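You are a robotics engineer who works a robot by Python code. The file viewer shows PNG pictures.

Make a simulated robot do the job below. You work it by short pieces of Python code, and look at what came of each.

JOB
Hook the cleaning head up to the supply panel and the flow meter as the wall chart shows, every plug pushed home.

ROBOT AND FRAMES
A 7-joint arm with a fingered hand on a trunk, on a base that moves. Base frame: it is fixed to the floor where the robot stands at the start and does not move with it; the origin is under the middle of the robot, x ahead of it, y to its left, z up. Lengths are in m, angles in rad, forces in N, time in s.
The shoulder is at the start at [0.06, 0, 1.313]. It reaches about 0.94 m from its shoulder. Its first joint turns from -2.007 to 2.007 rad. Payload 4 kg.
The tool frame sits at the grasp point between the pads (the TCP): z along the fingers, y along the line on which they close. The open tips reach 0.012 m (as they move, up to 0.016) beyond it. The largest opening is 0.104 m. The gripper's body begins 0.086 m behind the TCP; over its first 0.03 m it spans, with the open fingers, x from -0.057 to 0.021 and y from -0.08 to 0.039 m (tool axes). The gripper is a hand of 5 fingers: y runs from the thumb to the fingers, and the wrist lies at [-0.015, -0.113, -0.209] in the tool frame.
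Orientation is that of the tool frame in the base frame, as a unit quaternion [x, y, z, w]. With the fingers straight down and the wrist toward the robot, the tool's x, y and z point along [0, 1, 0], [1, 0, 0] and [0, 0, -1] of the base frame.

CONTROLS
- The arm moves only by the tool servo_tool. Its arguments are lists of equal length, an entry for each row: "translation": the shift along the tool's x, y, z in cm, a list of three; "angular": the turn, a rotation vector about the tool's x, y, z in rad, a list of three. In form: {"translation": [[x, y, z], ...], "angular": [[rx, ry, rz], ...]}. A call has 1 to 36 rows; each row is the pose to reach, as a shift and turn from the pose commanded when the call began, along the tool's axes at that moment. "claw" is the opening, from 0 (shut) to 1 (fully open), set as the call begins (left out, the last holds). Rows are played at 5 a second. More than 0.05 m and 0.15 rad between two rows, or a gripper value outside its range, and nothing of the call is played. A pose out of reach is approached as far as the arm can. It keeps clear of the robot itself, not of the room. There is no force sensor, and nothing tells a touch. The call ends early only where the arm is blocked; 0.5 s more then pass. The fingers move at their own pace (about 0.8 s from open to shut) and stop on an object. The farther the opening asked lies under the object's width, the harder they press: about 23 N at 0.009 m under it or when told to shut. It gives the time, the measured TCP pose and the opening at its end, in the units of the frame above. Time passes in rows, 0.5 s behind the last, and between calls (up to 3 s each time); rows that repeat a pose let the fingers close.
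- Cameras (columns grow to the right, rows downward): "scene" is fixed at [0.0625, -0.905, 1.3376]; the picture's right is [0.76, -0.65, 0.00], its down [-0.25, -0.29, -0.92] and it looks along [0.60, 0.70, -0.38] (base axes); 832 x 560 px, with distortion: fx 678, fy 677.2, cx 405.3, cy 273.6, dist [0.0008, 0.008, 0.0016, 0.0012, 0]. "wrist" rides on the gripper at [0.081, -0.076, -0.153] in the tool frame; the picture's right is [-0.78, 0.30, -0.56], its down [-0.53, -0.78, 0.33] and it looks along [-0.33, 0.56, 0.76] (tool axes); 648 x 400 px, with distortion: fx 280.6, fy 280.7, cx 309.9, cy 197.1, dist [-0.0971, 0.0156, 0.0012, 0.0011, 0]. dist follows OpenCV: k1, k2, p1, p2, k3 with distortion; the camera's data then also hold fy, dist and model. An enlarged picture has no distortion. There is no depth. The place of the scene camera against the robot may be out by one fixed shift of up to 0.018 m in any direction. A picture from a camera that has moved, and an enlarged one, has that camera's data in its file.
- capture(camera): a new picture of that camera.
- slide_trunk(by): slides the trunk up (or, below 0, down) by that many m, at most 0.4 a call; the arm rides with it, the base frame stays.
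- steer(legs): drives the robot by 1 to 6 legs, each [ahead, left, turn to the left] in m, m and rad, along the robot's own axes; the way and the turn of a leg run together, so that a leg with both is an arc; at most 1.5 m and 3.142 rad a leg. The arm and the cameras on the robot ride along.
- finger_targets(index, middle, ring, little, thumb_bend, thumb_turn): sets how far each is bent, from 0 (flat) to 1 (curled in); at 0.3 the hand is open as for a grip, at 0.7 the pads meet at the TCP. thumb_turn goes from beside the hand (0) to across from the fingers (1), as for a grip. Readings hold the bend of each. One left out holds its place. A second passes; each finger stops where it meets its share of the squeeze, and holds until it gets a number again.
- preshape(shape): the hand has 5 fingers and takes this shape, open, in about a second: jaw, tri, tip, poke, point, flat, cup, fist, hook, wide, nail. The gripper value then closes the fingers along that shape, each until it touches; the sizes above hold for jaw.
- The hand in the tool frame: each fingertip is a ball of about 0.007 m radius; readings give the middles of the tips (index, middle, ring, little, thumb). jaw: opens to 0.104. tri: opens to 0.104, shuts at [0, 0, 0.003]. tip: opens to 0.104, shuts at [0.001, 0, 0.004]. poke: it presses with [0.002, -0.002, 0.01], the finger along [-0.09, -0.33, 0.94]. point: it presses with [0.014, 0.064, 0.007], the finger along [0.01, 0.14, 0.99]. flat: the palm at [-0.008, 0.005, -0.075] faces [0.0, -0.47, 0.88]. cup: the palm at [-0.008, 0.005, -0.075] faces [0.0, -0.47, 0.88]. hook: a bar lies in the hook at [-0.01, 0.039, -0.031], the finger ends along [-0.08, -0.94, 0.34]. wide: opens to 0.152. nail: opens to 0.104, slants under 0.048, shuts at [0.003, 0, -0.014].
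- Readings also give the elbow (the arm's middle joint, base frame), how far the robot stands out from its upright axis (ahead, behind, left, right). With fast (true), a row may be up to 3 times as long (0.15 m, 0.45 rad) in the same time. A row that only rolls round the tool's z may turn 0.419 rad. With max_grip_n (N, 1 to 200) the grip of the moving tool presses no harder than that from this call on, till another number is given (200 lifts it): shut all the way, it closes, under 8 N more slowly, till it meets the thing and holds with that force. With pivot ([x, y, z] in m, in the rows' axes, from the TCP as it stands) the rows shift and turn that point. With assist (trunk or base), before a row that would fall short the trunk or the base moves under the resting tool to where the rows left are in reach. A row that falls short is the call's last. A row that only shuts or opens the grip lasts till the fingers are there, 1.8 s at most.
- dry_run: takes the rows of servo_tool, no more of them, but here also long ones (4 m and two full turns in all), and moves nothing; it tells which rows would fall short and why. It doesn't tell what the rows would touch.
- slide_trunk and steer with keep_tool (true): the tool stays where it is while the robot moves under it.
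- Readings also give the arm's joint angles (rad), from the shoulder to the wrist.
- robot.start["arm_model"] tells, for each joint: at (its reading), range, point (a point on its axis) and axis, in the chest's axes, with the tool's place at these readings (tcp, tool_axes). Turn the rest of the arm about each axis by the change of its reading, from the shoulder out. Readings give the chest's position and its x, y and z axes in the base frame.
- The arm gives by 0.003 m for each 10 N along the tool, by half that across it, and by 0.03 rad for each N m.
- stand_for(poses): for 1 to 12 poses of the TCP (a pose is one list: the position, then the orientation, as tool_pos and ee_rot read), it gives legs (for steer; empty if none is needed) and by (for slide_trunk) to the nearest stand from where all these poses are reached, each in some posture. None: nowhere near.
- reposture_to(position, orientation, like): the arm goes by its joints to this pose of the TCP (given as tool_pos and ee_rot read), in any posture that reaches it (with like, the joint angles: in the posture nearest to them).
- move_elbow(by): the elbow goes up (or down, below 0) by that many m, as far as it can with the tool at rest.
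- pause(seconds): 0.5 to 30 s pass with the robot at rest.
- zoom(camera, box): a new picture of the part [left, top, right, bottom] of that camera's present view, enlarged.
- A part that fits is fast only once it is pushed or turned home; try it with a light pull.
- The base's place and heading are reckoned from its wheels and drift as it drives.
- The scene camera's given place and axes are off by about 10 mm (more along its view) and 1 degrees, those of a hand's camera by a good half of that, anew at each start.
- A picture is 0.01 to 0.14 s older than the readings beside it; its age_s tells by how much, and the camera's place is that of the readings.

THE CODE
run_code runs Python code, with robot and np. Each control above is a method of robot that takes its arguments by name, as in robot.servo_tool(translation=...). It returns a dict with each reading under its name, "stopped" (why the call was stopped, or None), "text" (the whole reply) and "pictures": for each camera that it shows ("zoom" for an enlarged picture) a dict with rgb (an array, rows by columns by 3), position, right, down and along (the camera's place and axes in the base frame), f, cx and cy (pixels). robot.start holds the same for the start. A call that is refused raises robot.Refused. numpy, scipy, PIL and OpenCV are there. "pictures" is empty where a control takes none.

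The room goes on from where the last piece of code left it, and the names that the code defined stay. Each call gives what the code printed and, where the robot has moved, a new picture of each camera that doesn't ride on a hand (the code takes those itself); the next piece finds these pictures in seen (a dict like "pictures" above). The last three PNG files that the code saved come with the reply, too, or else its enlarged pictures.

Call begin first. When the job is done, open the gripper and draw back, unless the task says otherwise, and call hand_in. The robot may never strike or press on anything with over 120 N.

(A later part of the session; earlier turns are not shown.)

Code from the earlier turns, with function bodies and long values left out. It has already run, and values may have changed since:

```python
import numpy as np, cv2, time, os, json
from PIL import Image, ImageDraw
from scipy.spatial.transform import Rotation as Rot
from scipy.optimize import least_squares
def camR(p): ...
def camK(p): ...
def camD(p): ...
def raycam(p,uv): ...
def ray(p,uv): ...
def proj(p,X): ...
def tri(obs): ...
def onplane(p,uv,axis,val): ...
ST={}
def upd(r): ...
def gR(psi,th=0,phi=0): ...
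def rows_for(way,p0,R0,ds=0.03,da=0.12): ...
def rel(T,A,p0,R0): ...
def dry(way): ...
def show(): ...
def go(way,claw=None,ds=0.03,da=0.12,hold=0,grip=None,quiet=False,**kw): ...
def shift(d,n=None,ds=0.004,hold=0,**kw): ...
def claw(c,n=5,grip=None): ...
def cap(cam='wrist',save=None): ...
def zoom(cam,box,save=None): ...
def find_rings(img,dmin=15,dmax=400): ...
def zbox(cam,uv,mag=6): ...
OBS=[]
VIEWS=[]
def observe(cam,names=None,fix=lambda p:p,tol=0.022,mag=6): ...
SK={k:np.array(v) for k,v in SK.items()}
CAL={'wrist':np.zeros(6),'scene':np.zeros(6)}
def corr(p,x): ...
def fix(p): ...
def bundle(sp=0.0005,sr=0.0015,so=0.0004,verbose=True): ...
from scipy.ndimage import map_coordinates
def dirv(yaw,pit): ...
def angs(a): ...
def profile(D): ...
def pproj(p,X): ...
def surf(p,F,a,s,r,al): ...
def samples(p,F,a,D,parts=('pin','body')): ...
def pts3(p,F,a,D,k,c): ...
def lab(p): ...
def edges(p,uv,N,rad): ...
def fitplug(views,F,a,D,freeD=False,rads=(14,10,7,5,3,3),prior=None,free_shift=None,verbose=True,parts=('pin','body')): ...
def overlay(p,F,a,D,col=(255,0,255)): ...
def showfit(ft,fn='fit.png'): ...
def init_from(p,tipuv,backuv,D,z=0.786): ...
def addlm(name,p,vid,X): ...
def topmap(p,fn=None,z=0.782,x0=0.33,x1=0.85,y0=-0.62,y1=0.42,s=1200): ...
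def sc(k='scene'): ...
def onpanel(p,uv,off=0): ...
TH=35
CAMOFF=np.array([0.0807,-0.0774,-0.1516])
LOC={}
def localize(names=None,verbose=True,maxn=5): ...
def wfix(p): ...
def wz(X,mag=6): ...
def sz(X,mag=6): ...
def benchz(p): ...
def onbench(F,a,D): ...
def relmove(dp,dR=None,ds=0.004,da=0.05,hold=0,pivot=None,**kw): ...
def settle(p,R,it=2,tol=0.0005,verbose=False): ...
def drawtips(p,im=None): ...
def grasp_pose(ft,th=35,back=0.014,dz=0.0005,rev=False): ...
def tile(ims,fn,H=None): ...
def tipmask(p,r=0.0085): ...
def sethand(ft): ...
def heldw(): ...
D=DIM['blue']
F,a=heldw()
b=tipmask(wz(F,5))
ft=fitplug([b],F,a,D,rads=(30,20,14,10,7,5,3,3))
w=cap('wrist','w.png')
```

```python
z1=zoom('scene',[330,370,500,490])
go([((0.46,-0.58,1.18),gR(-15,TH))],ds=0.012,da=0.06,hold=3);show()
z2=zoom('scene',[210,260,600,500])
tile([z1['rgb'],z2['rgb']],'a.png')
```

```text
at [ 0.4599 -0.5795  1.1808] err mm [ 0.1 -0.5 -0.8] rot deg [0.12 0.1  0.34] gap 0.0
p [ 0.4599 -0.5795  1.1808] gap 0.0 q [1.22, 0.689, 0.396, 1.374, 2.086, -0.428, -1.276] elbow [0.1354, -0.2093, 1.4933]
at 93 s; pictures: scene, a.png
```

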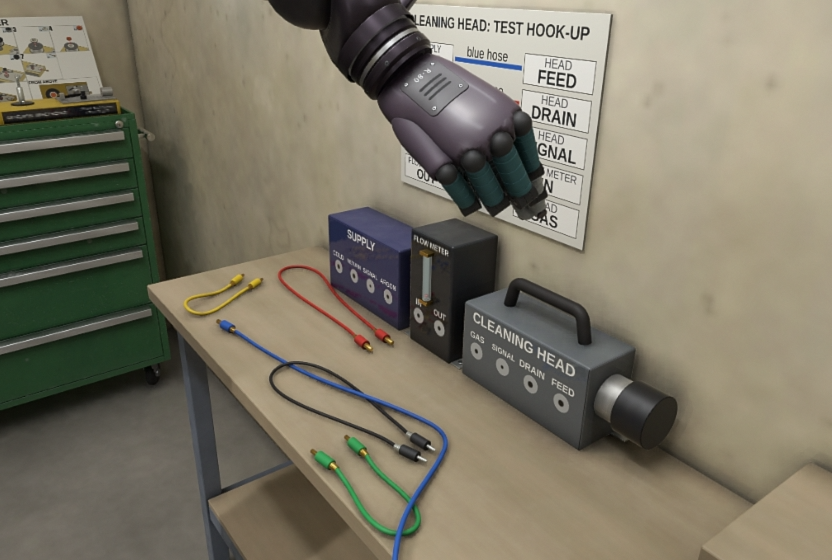

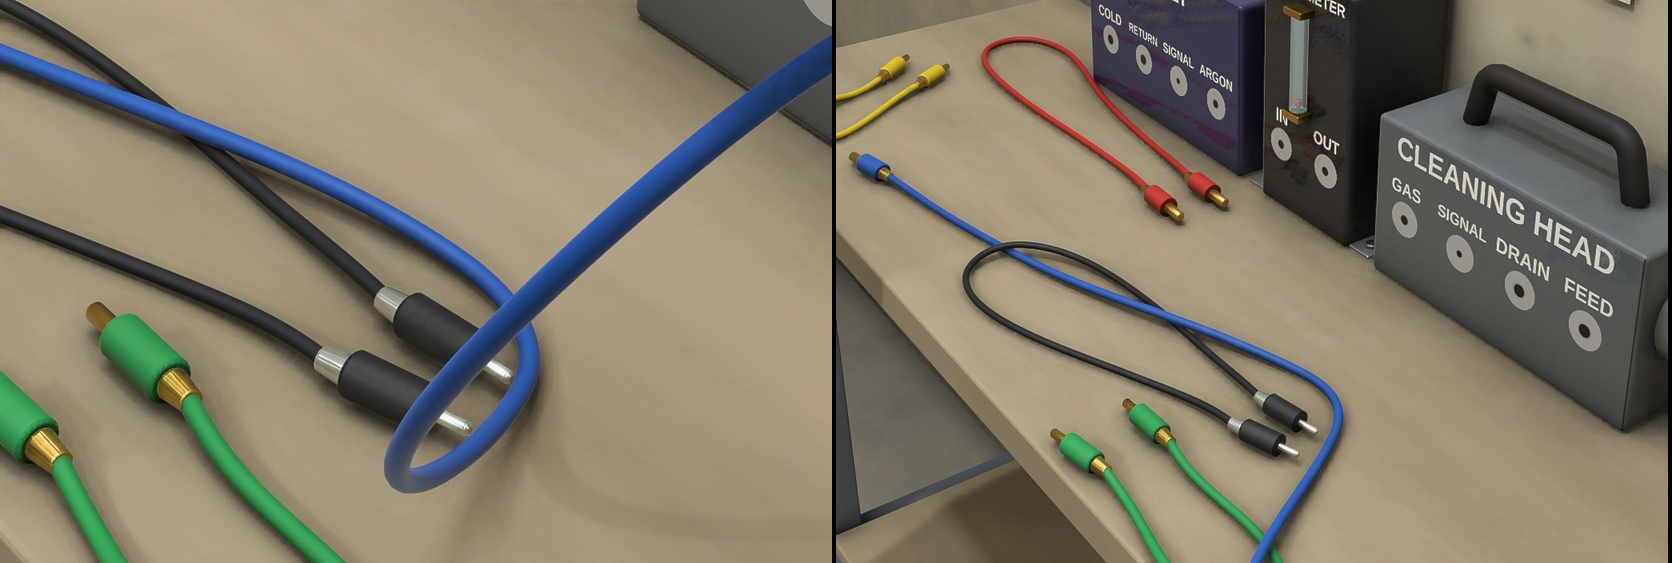

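```python
go([((0.42,-0.56,1.05),gR(50,10)),((0.38,-0.56,0.95),gR(80,0))],claw=0.3,hold=2);show()
w=localize();Image.fromarray(w['rgb']).save('w.png')
topmap(cap('scene'),'map.png')
```

```text
at [ 0.4144 -0.5586  1.0423] err mm [-34.4  -1.4 -92.3] rot deg [-8.87  3.9  27.52] gap 0.0312
p [ 0.4144 -0.5586  1.0423] gap 0.0312 q [1.758, 1.492, 1.531, 1.21, 1.745, -0.899, -3.009] elbow [-0.0067, -0.3439, 1.2463]
loc ['FEED', 'DRAIN', 'HSIG'] d [-0.56  0.91 -0.19  0.29  0.33  0.52] sd [0.32 0.27 0.35] cost 2.9 tool [ 0.4142 -0.5582  1.041 ] vs reading [-0.2  0.4 -1.3]
at 98 s; pictures: scene, w.png, map.png
```

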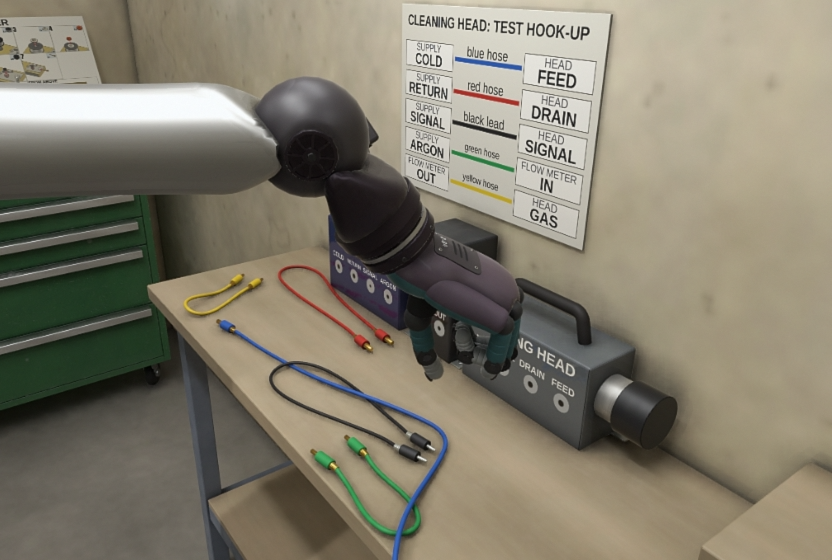

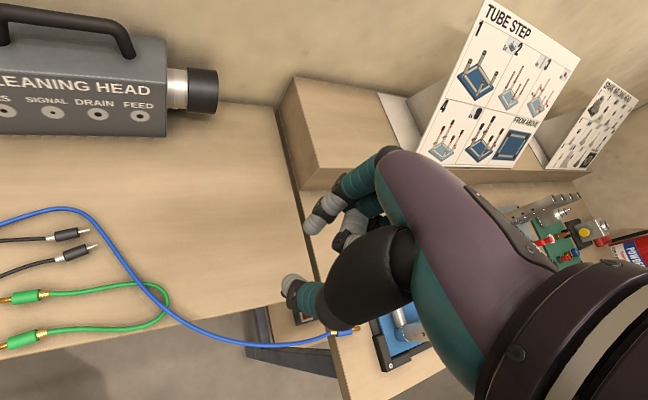

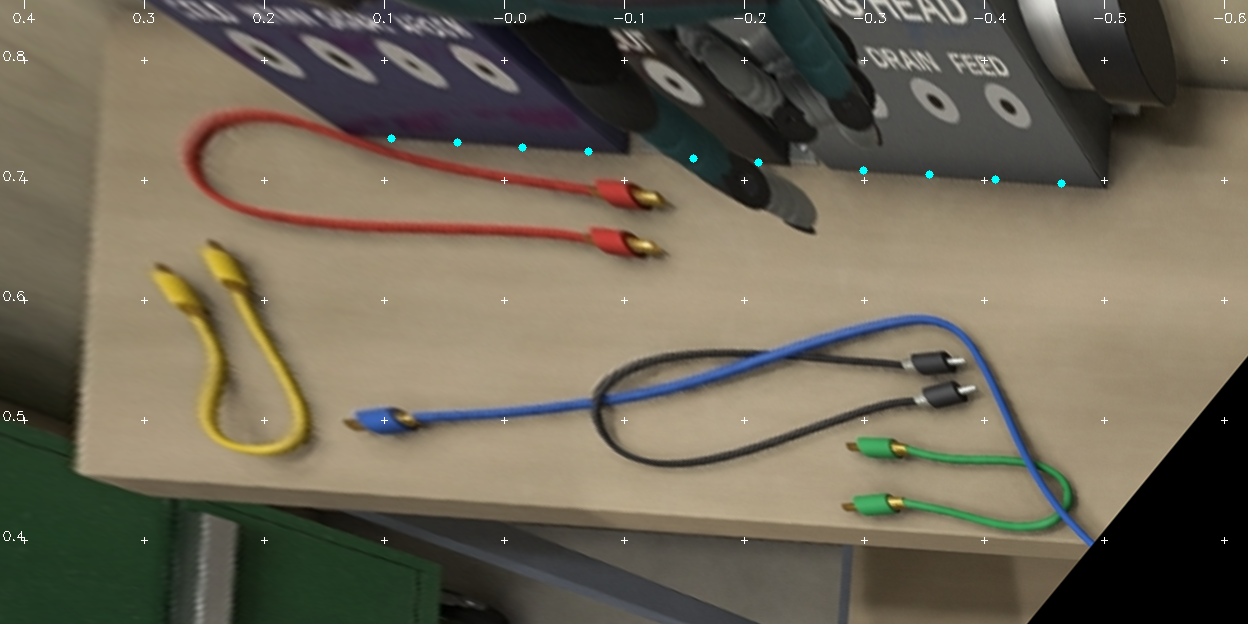

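```python
print(ST['r']['text'])
v1=wfix(zoom('wrist',zbox('wrist',(335,330),4)))
r=robot.reposture_to(position=[0.40,-0.64,1.0],orientation=list(Rot.from_matrix(gR(60,0)).as_quat()),like=[1.2,0.9,0.2,1.2,0.3,0.5,-1.2]);upd(r);print(r['text'])
w=localize();
tile([v1['rgb'],w['rgb']],'a.png')
```

```text
clock: 98.1
tool_pos: [0.4144, -0.5586, 1.0423]
ee_rot: [0.894, 0.44, 0.075, -0.037]
finger_gap: 0.0312
shape: tip
bend: [0.58, 0.93, 0.95, 0.96, 0.58, 1.0]
fingertips: [[0.0001, 0.0224, 0.0038], [-0.0085, -0.0042, -0.0467], [-0.0252, -0.0064, -0.0554], [-0.0363, -0.0077, -0.0625], [0.0009, -0.0244, 0.0036]]
joint angles: [1.758, 1.492, 1.531, 1.21, 1.745, -0.899, -3.009]
elbow: [-0.0067, -0.3439, 1.2463]
out of reach, approached as far as the arm can: row 12 (row 12: joint 7 at its end (1 is at the shoulder); short by 0.013 m and 0.07 rad)
joints allow a turn about the tool's z of: [2.094, 0.0]
trunk travel left (down, up): [-0.801, 0.189]
robot x, y, heading: [0.0015, 0.005, -0.002]
stands out: [0.455, 0.276, 0.276, 0.632]
chest position: [0.0018, -0.0012, 1.2227]
chest axes: [[1.0, -0.0001, -0.0004], [0.0001, 1.0, 0.0016], [0.0004, -0.0016, 1.0]]
clock: 102.0
tool_pos: [0.3992, -0.6395, 0.9995]
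ee_rot: [0.867, 0.499, 0.0, -0.001]
finger_gap: 0.0312
shape: tip
bend: [0.58, 0.93, 0.95, 0.96, 0.58, 1.0]
fingertips: [[0.0001, 0.0224, 0.0038], [-0.0085, -0.0042, -0.0467], [-0.0252, -0.0064, -0.0554], [-0.0363, -0.0077, -0.0625], [0.0009, -0.0244, 0.0036]]
joint angles: [1.314, 1.183, 0.29, 0.841, 0.255, 0.654, -0.909]
elbow: [0.1416, -0.3142, 1.3534]
trunk travel left (down, up): [-0.801, 0.189]
robot x, y, heading: [0.0015, 0.005, -0.002]
stands out: [0.446, 0.276, 0.276, 0.706]
chest position: [0.001, -0.0023, 1.2214]
chest axes: [[1.0, 0.0, -0.0008], [0.0, 1.0, 0.0017], [0.0008, -0.0017, 1.0]]
loc ['FEED', 'DRAIN'] d [-0.23  0.01 -0.25 -0.01  0.18  0.02] sd [0.35 0.26 0.36] cost 0.3 tool [ 0.3995 -0.6402  0.999 ] vs reading [ 0.3 -0.7 -0.5]
at 102 s; pictures: scene, a.png
```

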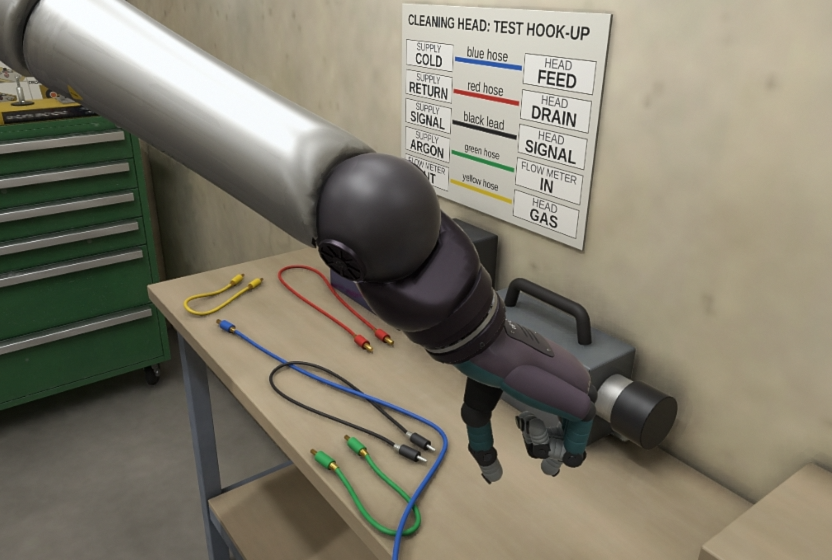

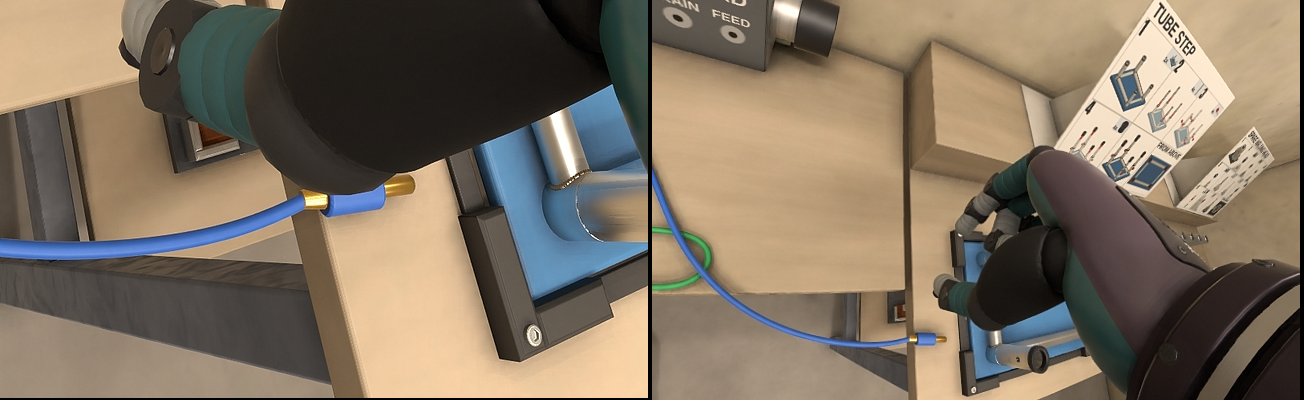

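```python
lib11=r'''
def upd(r):
    if 'tool_pos' in r:
        ST['r']={k:v for k,v in r.items() if k!='pictures'}
        ST['p']=np.array(r['tool_pos'],float); ST['R']=Rot.from_quat(r['ee_rot']).as_matrix()
    if r.get('stopped'): print('STOPPED:',r['stopped'])
    for l in r.get('text','').split('\n'):
        if 'out of reach' in l or 'block' in l or 'short' in l: print('NOTE:',l); r['short']=True
    return r
def quat(R): return [float(v) for v in Rot.from_matrix(R).as_quat()]
'''
open('lib11.py','w').write(lib11); exec(lib11)
v2=wfix(zoom('wrist',zbox('wrist',(275,339),6)))
Image.fromarray(v2['rgb']).save('z.png')
print(tri([(v1,(413,184)),(w,(294,339))]),tri([(v1,(304,202)),(w,(256,339))]))
```

```text
(array([ 0.3115, -0.7438,  0.7837]), [0.00048707898068657725, 0.0004870789806866378]) (array([ 0.3245, -0.6818,  0.7982]), [0.00043021476881996976, 0.00043021476881980084])
at 102 s; pictures: z.png
```

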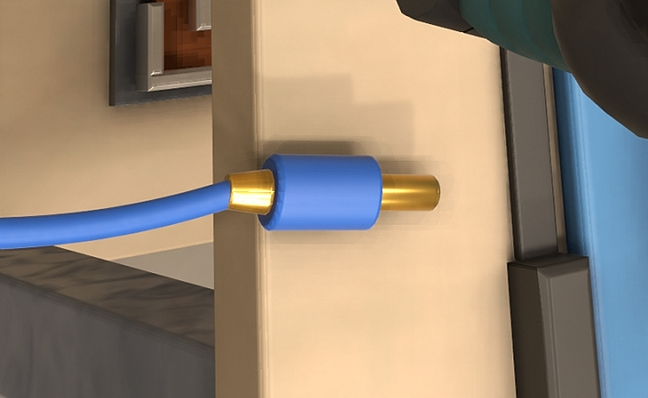

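```python
way=[((0.50,-0.58,0.92),gR(40,20)),((0.56,-0.55,0.81),gR(20,TH))]
print(dry(way)['text'][:150])
go(way,claw=0.22,hold=2);show()
settle((0.56,-0.55,0.797),gR(20,TH))
z0=LOC['tp'][2];ims=[]
for i in range(1,8):
    relmove([0,0,-0.0017],hold=1);localize(verbose=False,maxn=3);t=np.array(ST['r']['fingertips'])
    print('cmd %.4f meas %.4f read %.4f'%(z0-0.0017*i,LOC['tp'][2],ST['p'][2]),'tip heights',np.round(((LOC['tp']+t@LOC['tR'].T)[:,2]-benchz(LOC['tp']))*1000,1),np.round(np.degrees(Rot.from_matrix(LOC['tR']@gR(20,TH).T).as_rotvec()),2))
    if i in (3,7): ims.append(sz(LOC['tp']+[-0.03,-0.005,0.01],6)['rgb'])
relmove([0,0,0.03]);tile(ims,'a.png')
```

```text
every row is in reach
fingertips at the last pose, as now bent (base frame): [[0.57, -0.57, 0.807], [0.527, -0.558, 0.844], [0.509, -0.562, 0.842], [0
at [ 0.5596 -0.5493  0.8072] err mm [ 0.4 -0.7  2.8] rot deg [ 0.06 -0.14 -0.03] gap 0.0238
p [ 0.5596 -0.5493  0.8072] gap 0.0238 q [1.213, 1.635, 0.599, 0.82, 0.557, 0.052, -0.572] elbow [0.1815, -0.3282, 1.1975]
settle err [ 0.4  0.  -9.8] [ 0.1 -0.2  0. ]
settle err [-0.4  1.3 -1.2] [-0.  -0.2  0. ]
settle end [ 1.   0.2 -2.5]
cmd 0.7978 meas 0.7959 read 0.7964 tip heights [14.8 51.3 48.7 47.  15.4] [ 0.11 -0.4  -0.01]
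cmd 0.7961 meas 0.7952 read 0.7961 tip heights [14.2 50.6 48.  46.3 14.7] [ 0.04 -0.44 -0.02]
cmd 0.7944 meas 0.7928 read 0.7937 tip heights [11.7 48.1 45.4 43.7 12.3] [ 0.12 -0.56 -0.03]
cmd 0.7927 meas 0.7919 read 0.7926 tip heights [10.9 47.2 44.6 42.9 11.4] [ 0.14 -0.49 -0.06]
cmd 0.7910 meas 0.7918 read 0.7921 tip heights [10.7 47.1 44.4 42.7 10.8] [ 0.21 -0.55 -0.03]
cmd 0.7893 meas 0.7912 read 0.7921 tip heights [10.2 46.5 43.8 42.1 11.4] [ 0.24 -0.61 -0.02]
cmd 0.7876 meas 0.7911 read 0.7920 tip heights [10.1 46.3 43.6 41.9 10.9] [ 0.07 -0.71 -0.22]
at 114 s; pictures: scene, a.png
```

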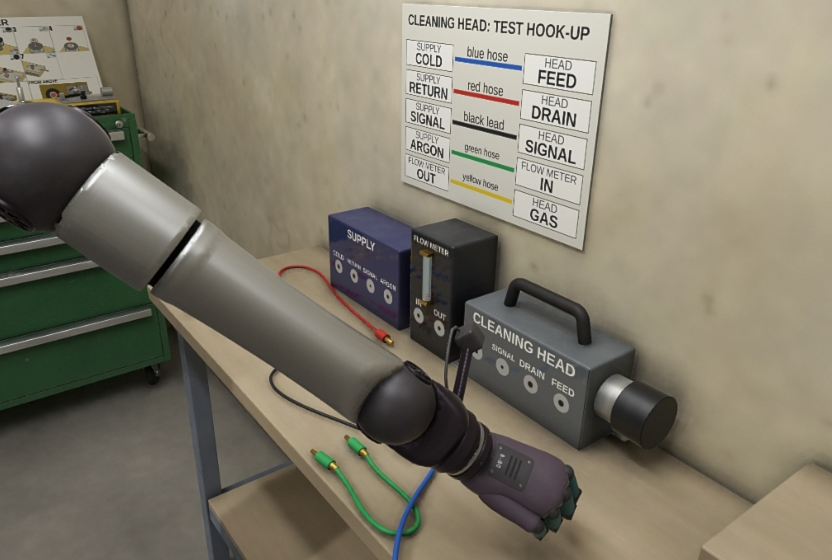

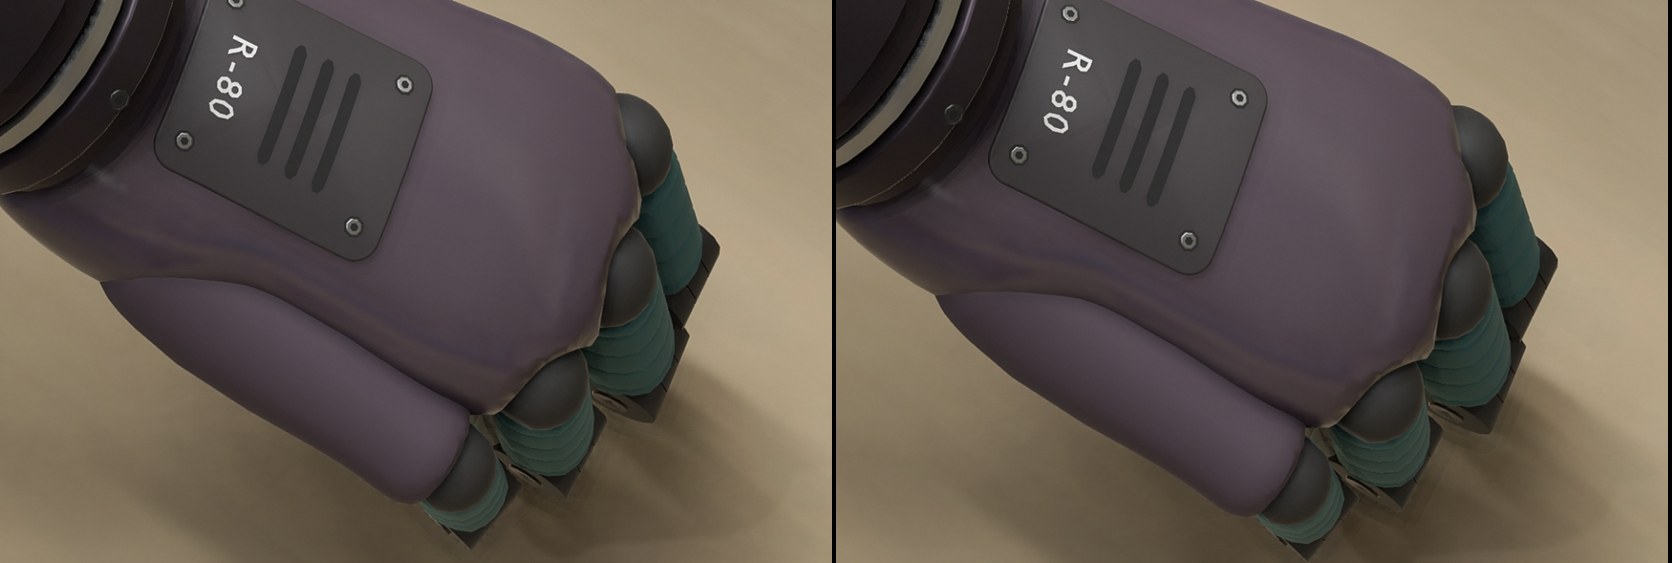

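```python
fs=sorted(f for f in os.listdir('pics') if f.endswith('wrist.png'))
print(fs)
ims=[]
for f in fs:
    im=np.array(Image.open('pics/'+f).convert('RGB'));c=im[252,300].astype(int)
    if c[2]>c[0]+40: ims.append(cv2.resize(im[210:300,245:350],None,fx=3.7,fy=3.7,interpolation=cv2.INTER_CUBIC));print(f)
tile(ims[-5:],'a.png')
```

```text
['000_wrist.png', '007_wrist.png', '030_wrist.png', '034_wrist.png', '047_wrist.png', '055_wrist.png', '064_wrist.png', '075_wrist.png', '086_wrist.png', '099_wrist.png', '108_wrist.png', '112_wrist.png', '121_wrist.png', '131_wrist.png', '141_wrist.png', '150_wrist.png', '167_wrist.png', '178_wrist.png', '189_wrist.png', '200_wrist.png', '216_wrist.png', '220_wrist.png', '227_wrist.png', '232_wrist.png', '237_wrist.png', '245_wrist.png', '254_wrist.png', '260_wrist.png', '268_wrist.png', '273_wrist.png', '278_wrist.png', '285_wrist.png', '292_wrist.png', '298_wrist.png', '301_wrist.png', '304_wrist.png', '307_wrist.png', '310_wrist.png', '313_wrist.png', '317_wrist.png', '320_wrist.png', '323_wrist.png', '326_wrist.png']
227_wrist.png
245_wrist.png
254_wrist.png
260_wrist.png
268_wrist.png
273_wrist.png
278_wrist.png
at 114 s; pictures: a.png
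```

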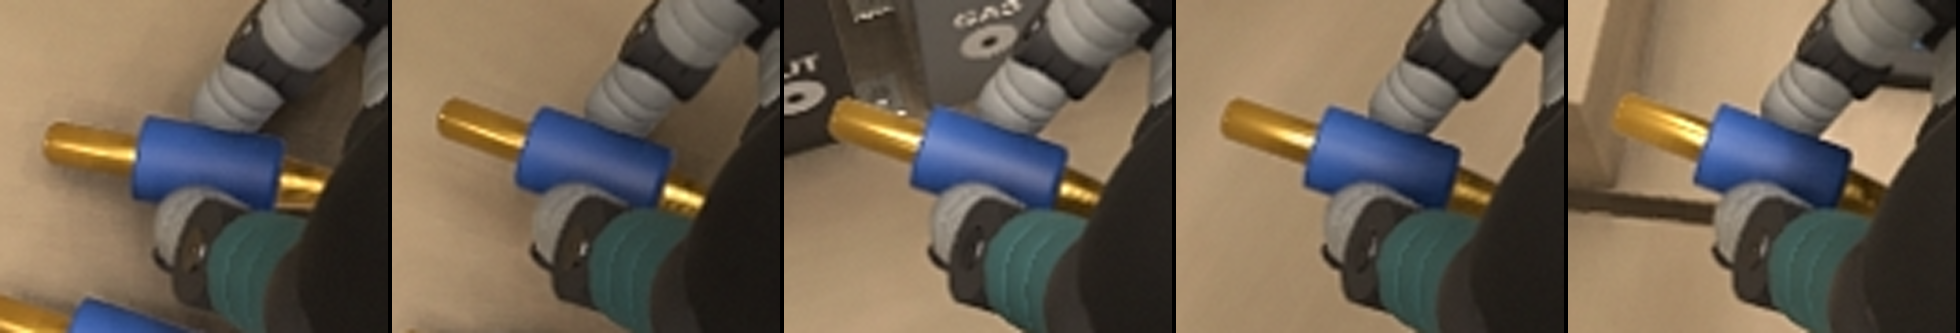

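```python
vA=w
print('step leg base',onplane(w,(345,355),2,0.80),'frame edge',onplane(w,(312,340),2,0.79))
print('hose',onplane(w,np.array([(256,339),(230,344),(200,346),(170,342),(130,331),(100,314),(75,294)],float),2,0.782))
go([((0.50,-0.57,0.92),gR(40,15))])
upd(robot.slide_trunk(by=-0.07,keep_tool=True))
upd(robot.preshape(shape='tri'))
way=[((0.42,-0.60,0.92),gR(70,0)),((0.39,-0.64,0.87),gR(80,0))]
print(dry(way)['text'][:150])
go(way,claw=0.25,hold=2);show()
w=localize();Image.fromarray(w['rgb']).save('w.png')
```

```text
step leg base [ 0.2755 -0.816   0.8   ] frame edge [ 0.3058 -0.7692  0.79  ]
hose [[ 0.3227 -0.6886  0.782 ]
 [ 0.3233 -0.6537  0.782 ]
 [ 0.3278 -0.6174  0.782 ]
 [ 0.338  -0.5843  0.782 ]
 [ 0.3557 -0.5436  0.782 ]
 [ 0.3766 -0.5146  0.782 ]
 [ 0.399  -0.4907  0.782 ]]
at [ 0.4984 -0.5675  0.9177] err mm [ 1.6 -2.5  2.3] rot deg [ 0.03 -0.2   0.01] gap 0.022
every row is in reach
fingertips at the last pose, as now bent (base frame): [[0.45, -0.641, 0.865], [0.448, -0.659, 0.865], [0.38, -0.664, 0.924], [0
at [ 0.3914 -0.6408  0.8692] err mm [-1.4  0.8  0.8] rot deg [ 0.    0.   -0.34] gap 0.024
p [ 0.3914 -0.6408  0.8692] gap 0.024 q [1.354, 1.426, 0.426, 0.548, 0.211, 0.923, -1.286] elbow [0.1353, -0.3377, 1.2011]
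loc [] d [0. 0. 0. 0. 0. 0.] sd [0.55 0.55 0.55] cost 0.0 tool [ 0.3921 -0.641   0.8699] vs reading [ 0.7 -0.2  0.7]
at 121 s; pictures: scene, w.png
```

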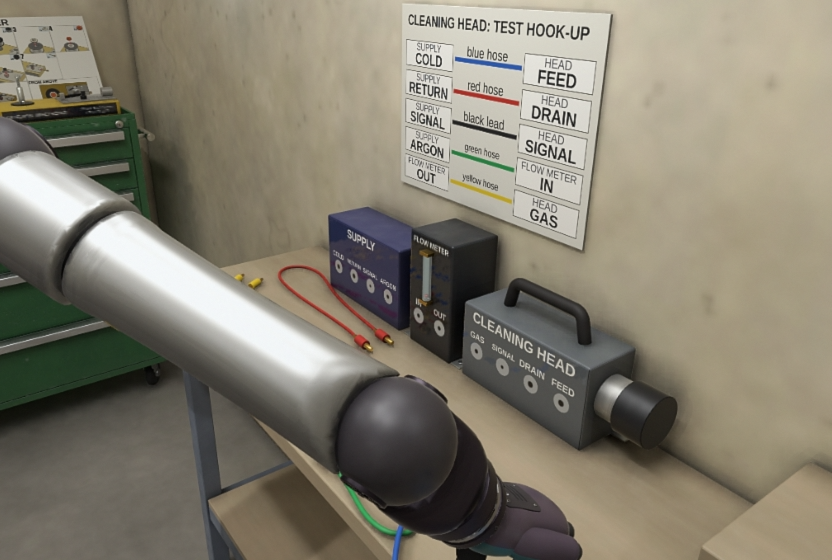

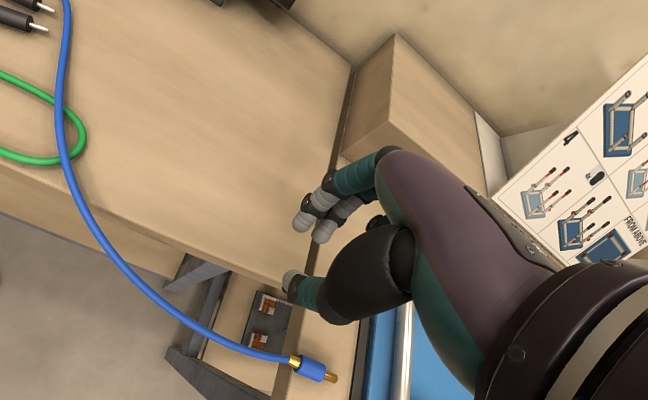

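```python
lib12=r'''
from scipy.ndimage import distance_transform_edt
def cmask(p,col):
    h=cv2.cvtColor(p['rgb'],cv2.COLOR_RGB2HSV).astype(int);H,S,V=h[...,0],h[...,1],h[...,2]
    return {'blue':(H>100)&(H<118)&(S>110)&(V>70),'green':(H>55)&(H<82)&(S>110)&(V>60),'red':((H<5)|(H>172))&(S>130)&(V>80),'yellow':(H>21)&(H<30)&(S>160)&(V>120),'black':(V<85)&(S<70)}[col]
def centre(p,col,uv,rad=14):
    m=cmask(p,col);u,v=int(uv[0]),int(uv[1]);ys,xs=np.nonzero(m[max(v-rad,0):v+rad+1,max(u-rad,0):u+rad+1]);Q=np.c_[xs+max(u-rad,0),ys+max(v-rad,0)].astype(float)
    if len(Q)<5: return None,None
    c=Q.mean(0)
    for i in range(2):
        ys,xs=np.nonzero(m);Q=np.c_[xs,ys].astype(float);Q=Q[np.linalg.norm(Q-c,axis=1)<rad];c=Q.mean(0)
    t=np.linalg.svd(Q-c,full_matrices=False)[2][0];return c,t
def hosept(p,q,col,uv,zs=np.arange(0.74,0.84,0.0005),rad=14):
    c,t=centre(p,col,uv,rad);X=np.array([onplane(p,c,2,z) for z in zs]);U=proj(q,X)
    mq=cmask(q,col);d=distance_transform_edt(~mq)-distance_transform_edt(mq);v=map_coordinates(cv2.GaussianBlur(d,(0,0),1.5),[U[:,1],U[:,0]],order=1,mode='nearest')
    return X[v.argmin()]
'''
open('lib12.py','w').write(lib12); exec(lib12)
for uv in [(280,359),(255,354),(230,345),(200,330),(165,307),(130,277),(100,238),(75,190)]: print(uv,hosept(w,vA,'blue',uv,rad=10))
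F,a=init_from(v2,(438,192),(228,193),D,0.787)
z=wz(F,5);ft=fitplug([v2,z],F,a,D,free_shift=[0.0003,0.001],rads=(20,14,10,7,5,3,3));showfit(ft)
```

```text
(280, 359) [ 0.3234 -0.6795  0.7855]
(255, 354) [ 0.3245 -0.6527  0.795 ]
(230, 345) [ 0.3276 -0.633   0.7875]
(200, 330) [ 0.3338 -0.6062  0.7915]
(165, 307) [ 0.344  -0.5769  0.7905]
(130, 277) [ 0.3569 -0.5475  0.797 ]
(100, 238) [ 0.3741 -0.5196  0.8   ]
(75, 190) [ 0.3977 -0.4916  0.804 ]
F [ 0.3162 -0.7231  0.7885] yaw,pitch [-101.8    3.7] D [ 7.8999 26.      3.8999 17.9   ] inl [(0, 'pin', 51, 51), (0, 'body', 130, 131), (1, 'pin', 44, 51), (1, 'body', 131, 134)] sd [0.12 0.27 0.47 0.04 0.17] shifts [-0.05  0.08 -0.04  0.52 -0.9   0.45]
at 121 s; pictures: fit.png
```

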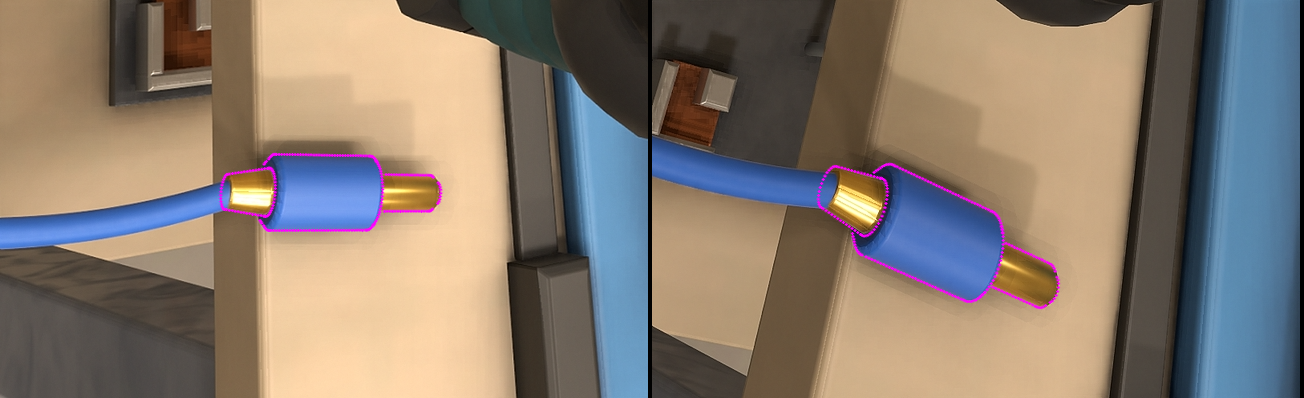

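```python
vB=w
print(dry([((0.3255,-0.64,0.83),gR(85,0)),((0.3255,-0.64,0.783),gR(85,0)),((0.34,-0.62,0.83),gR(85,0)),((0.45,-0.55,0.83),gR(110,0)),((0.50,-0.50,0.80),gR(135,0))])['text'][:400])
go(((0.3255,-0.64,0.83),gR(85,0)),claw=0.3,ds=0.015,hold=2);show()
w=localize()
for uv in [(280,359),(255,354),(230,345),(200,330),(165,307)]: print(uv,hosept(vB,w,'blue',uv,rad=10))
Image.fromarray(w['rgb']).save('w.png')
```

```text
would fall short: row 5 (row 5: joint 4 at its end (1 is at the shoulder); short by 0.017 m and 0.105 rad; the last pose is in reach with the trunk moved by -0.05 m; with assist the robot looks for a place from which the rows are in reach)
fingertips at the last pose, as now bent (base frame): [[0.509, -0.479, 0.795], [0.521, -0.492, 0.795], [0.513, -0.522, 0.854], [0.521, -0.532, 0.861], [0.486, 
at [ 0.3245 -0.6373  0.8308] err mm [ 1.  -2.7 -0.8] rot deg [ 0.16 -0.01  0.51] gap 0.0291
p [ 0.3245 -0.6373  0.8308] gap 0.0291 q [1.48, 1.461, 0.463, 0.62, 0.215, 0.935, -1.485] elbow [0.0914, -0.3479, 1.1913]
loc [] d [0. 0. 0. 0. 0. 0.] sd [0.55 0.55 0.55] cost 0.0 tool [ 0.3241 -0.6374  0.8296] vs reading [-0.4 -0.1 -1.2]
(280, 359) [ 0.3235 -0.6787  0.787 ]
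(255, 354) [ 0.3241 -0.658   0.783 ]
(230, 345) [ 0.3275 -0.635   0.782 ]
(200, 330) [ 0.3339 -0.6086  0.7815]
(165, 307) [ 0.3444 -0.5779  0.782 ]
at 122 s; pictures: scene, w.png
```

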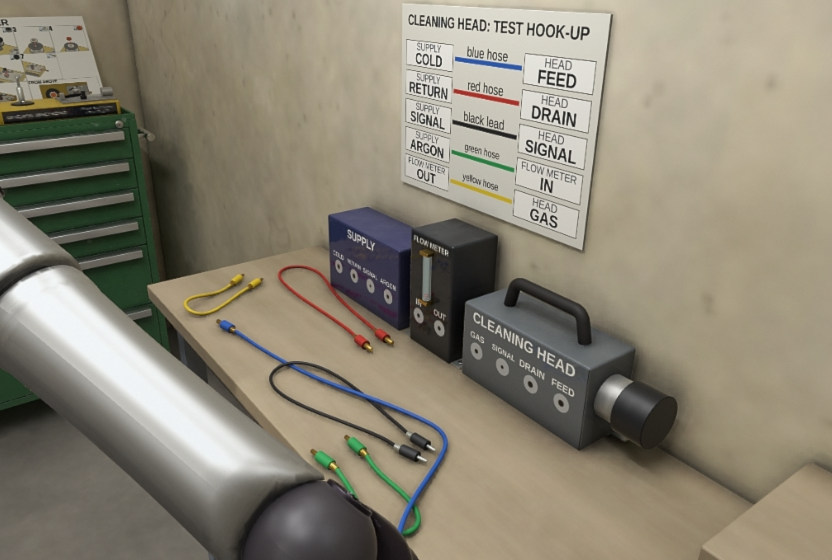

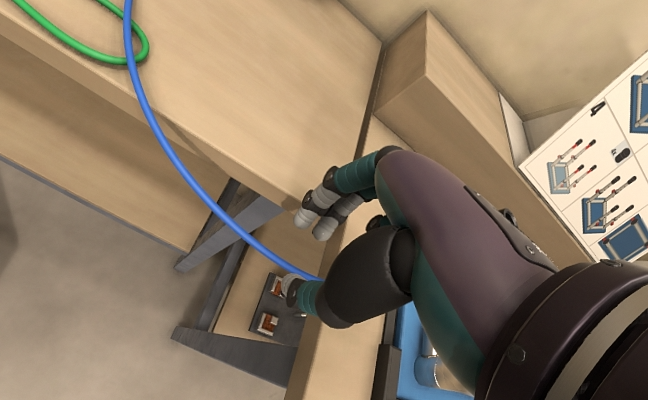

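```python
upd(robot.slide_trunk(by=-0.05,keep_tool=True))
go(((0.3265,-0.641,0.784),gR(81,0)),claw=0.24,ds=0.008,hold=2)
localize();relmove(np.array([0.3265,-0.641,0.784])-LOC['tp'],hold=1)
localize();a=wz(LOC['tp'],3)
claw(0,n=6,grip=15)
localize();b=wz(LOC['tp'],3)
relmove([0,0.0,0.04],ds=0.006,hold=2)
localize();c=wz(LOC['tp'],3);print(ST['r']['finger_gap'])
tile([a['rgb'],b['rgb'],c['rgb']],'a.png');cap('wrist','w.png');
```

```text
at [ 0.3264 -0.6415  0.7838] err mm [0.1 0.5 0.2] rot deg [ 0.01  0.16 -0.24] gap 0.025
loc [] d [0. 0. 0. 0. 0. 0.] sd [0.55 0.55 0.55] cost 0.0 tool [ 0.3277 -0.6421  0.7831] vs reading [ 1.3 -0.6 -0.7]
loc [] d [0. 0. 0. 0. 0. 0.] sd [0.55 0.55 0.55] cost 0.0 tool [ 0.3256 -0.6418  0.7849] vs reading [-0.1  0.  -0.2]
gap 0.0003 tips [[0.0074, 0.0055, 0.0044], [-0.0096, 0.0054, 0.0044], [0.0003, -0.0085, 0.0054]] p [ 0.3257 -0.6419  0.7852]
loc [] d [0. 0. 0. 0. 0. 0.] sd [0.55 0.55 0.55] cost 0.0 tool [ 0.3256 -0.6418  0.7849] vs reading [-0.1  0.1 -0.3]
loc [] d [0. 0. 0. 0. 0. 0.] sd [0.55 0.55 0.55] cost 0.0 tool [ 0.3242 -0.6393  0.8227] vs reading [-0.8  0.9 -0.5]
0.0003
at 131 s; pictures: scene, a.png, w.png
```

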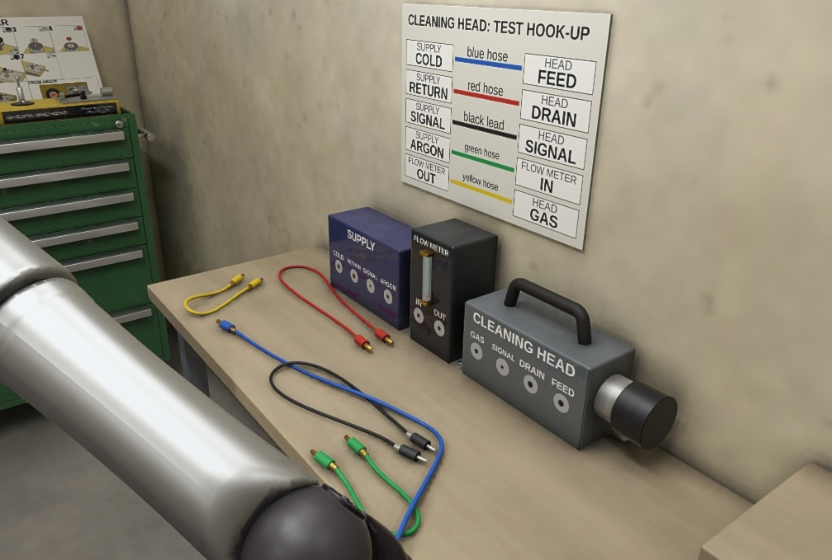

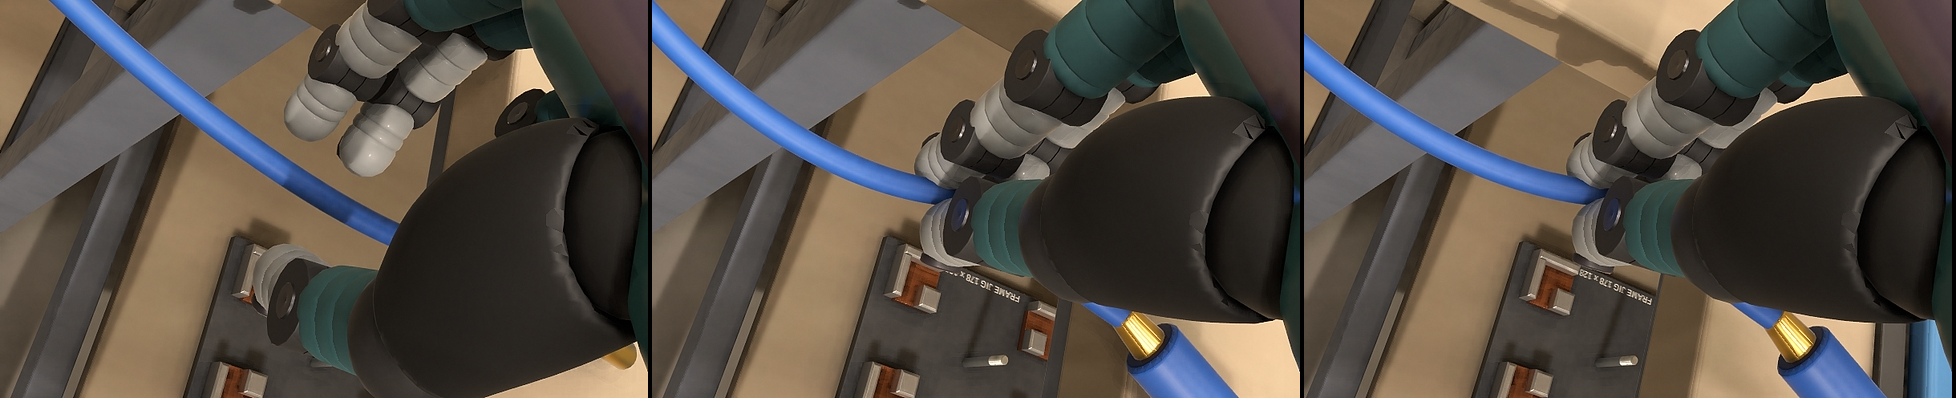

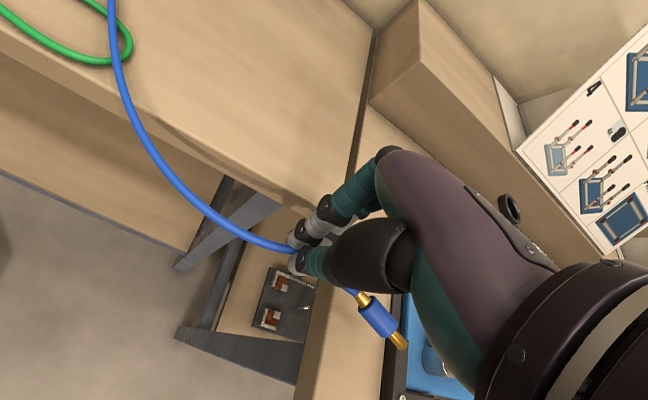

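```python
way=[((0.36,-0.60,0.835),gR(90,0)),((0.45,-0.56,0.835),gR(115,0)),((0.51,-0.51,0.83),gR(140,0))]
print(dry(way)['text'][:250])
go(way[:2],ds=0.012,da=0.06,hold=2);show()
cap('wrist','w.png');
```

```text
would fall short: row 3 (row 3: joint 4 at its end (1 is at the shoulder); short by 0.051 m and 0.279 rad; no clear posture reaches the last pose from here; it does with the base 0.0 m ahead and -0.1 to the left; it does with the tool turned by [-0.3
at [ 0.4495 -0.5599  0.8344] err mm [ 0.5 -0.1  0.6] rot deg [-0.22 -0.13 -0.16] gap 0.0003
p [ 0.4495 -0.5599  0.8344] gap 0.0003 q [1.218, 1.499, 0.508, 0.358, 0.143, 1.326, -1.642] elbow [0.182, -0.3281, 1.1288]
at 135 s; pictures: scene, w.png
```

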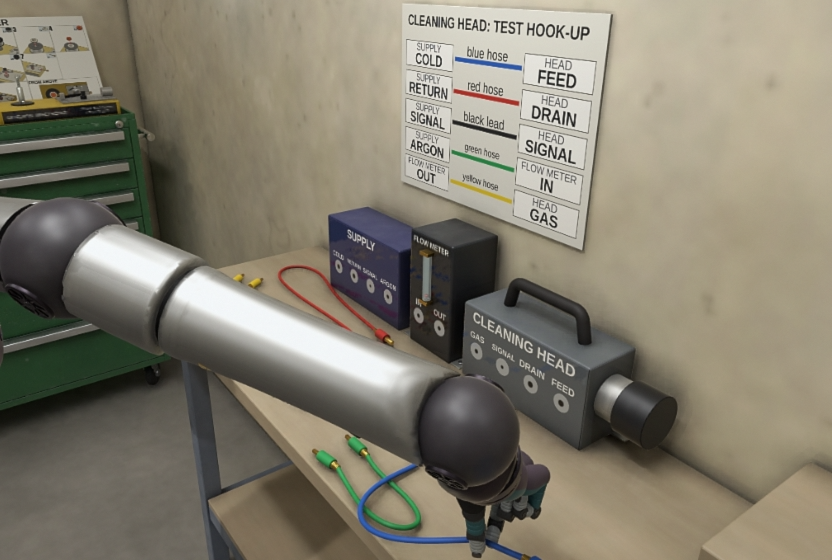

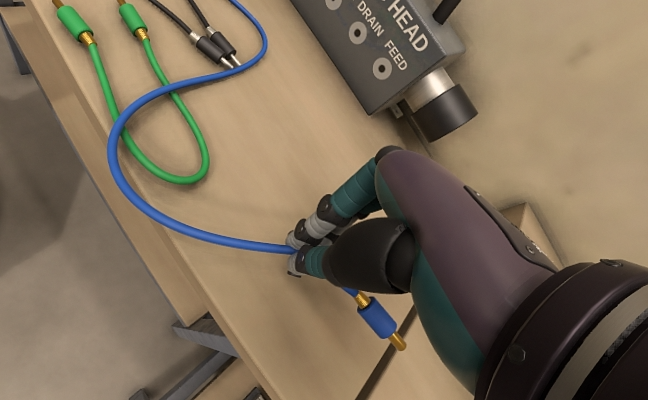

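```python
r=upd(robot.steer(legs=[[0.05,-0.15,0]],keep_tool=True));print(r['text'])
lib13=r'''
BT={'R':np.eye(3),'t':np.zeros(3)}   # reported frame -> my frame
def _fixpic(p):
    p['tp']=ST['p'].copy();p['tR']=ST['R'].copy()
    if p['cam']=='wrist':
        p['position']=BT['R']@np.array(p['position'])+BT['t']
        for k in ('right','down','along'): p[k]=BT['R']@np.array(p[k])
    return p
def cap(cam='wrist',save=None):
    p=robot.capture(camera=cam)['pictures'][cam];p['cam']=cam
    if save: Image.fromarray(p['rgb']).save(save)
    return _fixpic(p)
def zoom(cam,box,save=None):
    p=robot.zoom(camera=cam,box=[int(round(b)) for b in box])['pictures']['zoom'];p['cam']=cam
    if save: Image.fromarray(p['rgb']).save(save)
    return _fixpic(p)
def upd(r):
    if 'tool_pos' in r:
        ST['r']={k:v for k,v in r.items() if k!='pictures'}
        ST['p']=BT['R']@np.array(r['tool_pos'],float)+BT['t']; ST['R']=BT['R']@Rot.from_quat(r['ee_rot']).as_matrix()
    if r.get('stopped'): print('STOPPED:',r['stopped'])
    for l in r.get('text','').split('\n'):
        if 'out of reach' in l or 'block' in l or 'short' in l: print('NOTE:',l); r['short']=True
    return r
def repost(p,R,like=None):
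    k={} if like is None else {'like':list(map(float,like))}
    return upd(robot.reposture_to(position=[float(v) for v in BT['R'].T@(np.array(p)-BT['t'])],orientation=quat(BT['R'].T@R),**k))
def rebase(v0):
    """fit a rigid correction from wrist views v0.. and fold it into BT"""
    wv=sorted({o['v'] for o in OBS if o['cam']=='wrist' and o['v']>=v0});c=np.array([0.6,-0.2,0.85])
    def f(x):
        G=Rot.from_rotvec(x[3:6]*1e-3).as_matrix();r=[x[:2]/20,x[2:3]/1,x[3:5]/1,x[5:6]/30,x[6:]/0.5]
        for ob in OBS:
            if ob['cam']!='wrist' or ob['v']<v0: continue
            v=VIEWS[ob['v']];o,R=corr(v,CAL['wrist']);o=o+0.34*(v['tp']+v['tR']@CAMOFF-v['position']);e=x[6+6*wv.index(ob['v']):][:6]*1e-3
            o=c+G@(o-c)+x[:3]*1e-3+e[:3];R=Rot.from_rotvec(e[3:]).as_matrix()@G@R;X=R.T@(SK[ob['n']]-o);d=ob['d'];r.append((X[:2]/X[2]-d[:2]/d[2])/0.0003)
        return np.concatenate(r)
    s=least_squares(f,np.zeros(6+6*len(wv)));x=s.x;print('rebase',np.round(x[:6],2),'sd',np.round(np.sqrt(np.diag(np.linalg.inv(s.jac.T@s.jac)))[:6],2),'cost',round(s.cost,1))
    G=Rot.from_rotvec(x[3:6]*1e-3).as_matrix();t=c-G@c+x[:3]*1e-3
    BT['t']=G@BT['t']+t;BT['R']=G@BT['R']
    for i in wv:
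        v=VIEWS[i];v['position']=G@v['position']+t;v['tp']=G@v['tp']+t;v['tR']=G@v['tR']
        for k in ('right','down','along'): v[k]=G@v[k]
    ST['p']=G@ST['p']+t;ST['R']=G@ST['R']
'''
open('lib13.py','w').write(lib13); exec(lib13)
upd(robot.pause(seconds=1))
V0=len(VIEWS);w=observe('wrist',fix=fix);Image.fromarray(w['rgb']).save('w.png');print(cap('scene')['position'])
way=[((0.50,-0.56,0.835),gR(145,0)),((0.53,-0.55,0.82),gR(175,0)),((0.53,-0.55,0.795),gR(175,0))]
print(dry(way)['text'][:250])
```

```text
clock: 138.3
tool_pos: [0.4469, -0.5575, 0.8341]
ee_rot: [0.538, 0.843, 0.001, -0.002]
finger_gap: 0.0003
shape: tri
bend: [0.67, 0.7, 1.0, 1.0, 0.32, 1.0]
fingertips: [[0.0074, 0.0055, 0.0044], [-0.0096, 0.0054, 0.0044], [-0.0247, -0.0032, -0.0648], [-0.0371, -0.0052, -0.0712], [0.0003, -0.0085, 0.0054]]
joint angles: [1.463, 1.07, 0.585, 1.41, 0.204, 0.768, -1.735]
elbow: [0.1393, -0.452, 1.2716]
trunk travel left (down, up): [-0.683, 0.307]
robot x, y, heading: [0.0484, -0.147, -0.0]
stands out: [0.45, 0.276, 0.276, 0.526]
chest position: [0.0469, -0.1487, 1.1029]
chest axes: [[1.0, -0.0015, -0.0005], [0.0015, 1.0, 0.0015], [0.0005, -0.0015, 1.0]]
wrist 18 {'FEED': 3.4, 'DRAIN': 3.4}
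[ 0.0625 -0.905   1.3376]
every row is in reach
fingertips at the last pose, as now bent (base frame): [[0.522, -0.544, 0.791], [0.539, -0.545, 0.791], [0.554, -0.556, 0.861], [0.566, -0.558, 0.867], [0.529, -0.558, 0.791]]
at 139 s; pictures: scene, w.png
```

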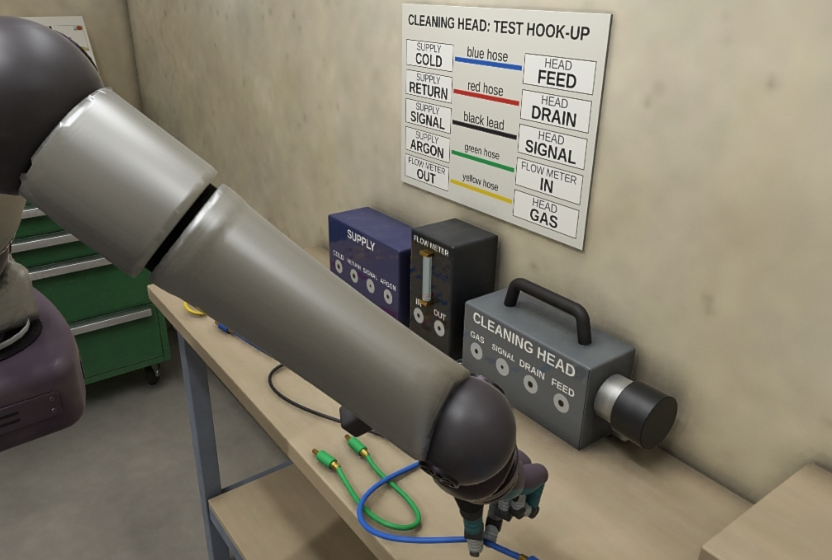

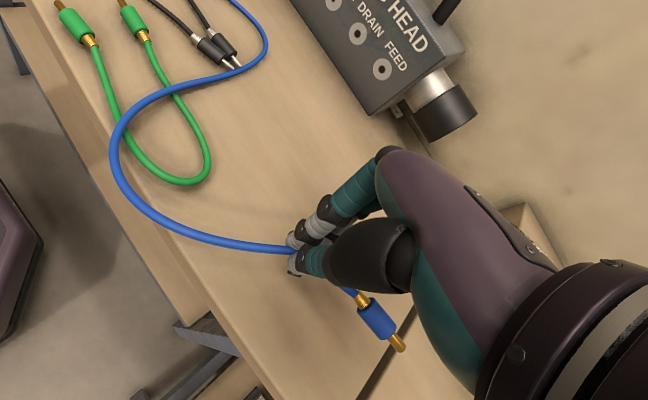

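```python
way=[((0.49,-0.56,0.835),gR(150,0)),((0.525,-0.55,0.82),gR(188,0)),((0.525,-0.55,0.795),gR(188,0))]
print(dry(way)['text'][:150])
go(way,ds=0.01,da=0.06,hold=2);show()
a=cap('wrist')
claw(0.25,n=5)
relmove([0,0,0.07],ds=0.015,hold=1)
b=cap('wrist');tile([a['rgb'],b['rgb']],'a.png')
```

```text
every row is in reach
fingertips at the last pose, as now bent (base frame): [[0.516, -0.546, 0.791], [0.532, -0.543, 0.791], [0.549, -0.55, 0.861], [
at [ 0.5241 -0.5494  0.7956] err mm [ 0.9 -0.6 -0.6] rot deg [-0.11 -0.01 -0.26] gap 0.0003
p [ 0.5241 -0.5494  0.7956] gap 0.0003 q [0.96, 1.546, 0.572, 0.391, -0.201, 1.778, -2.478] elbow [0.3064, -0.4307, 1.1112]
gap 0.0268 tips [[0.0097, 0.0198, 0.0044], [-0.0092, 0.0197, 0.0044], [-0.0004, -0.0211, 0.0022]] p [ 0.5241 -0.5496  0.7958]
at 149 s; pictures: scene, a.png
```

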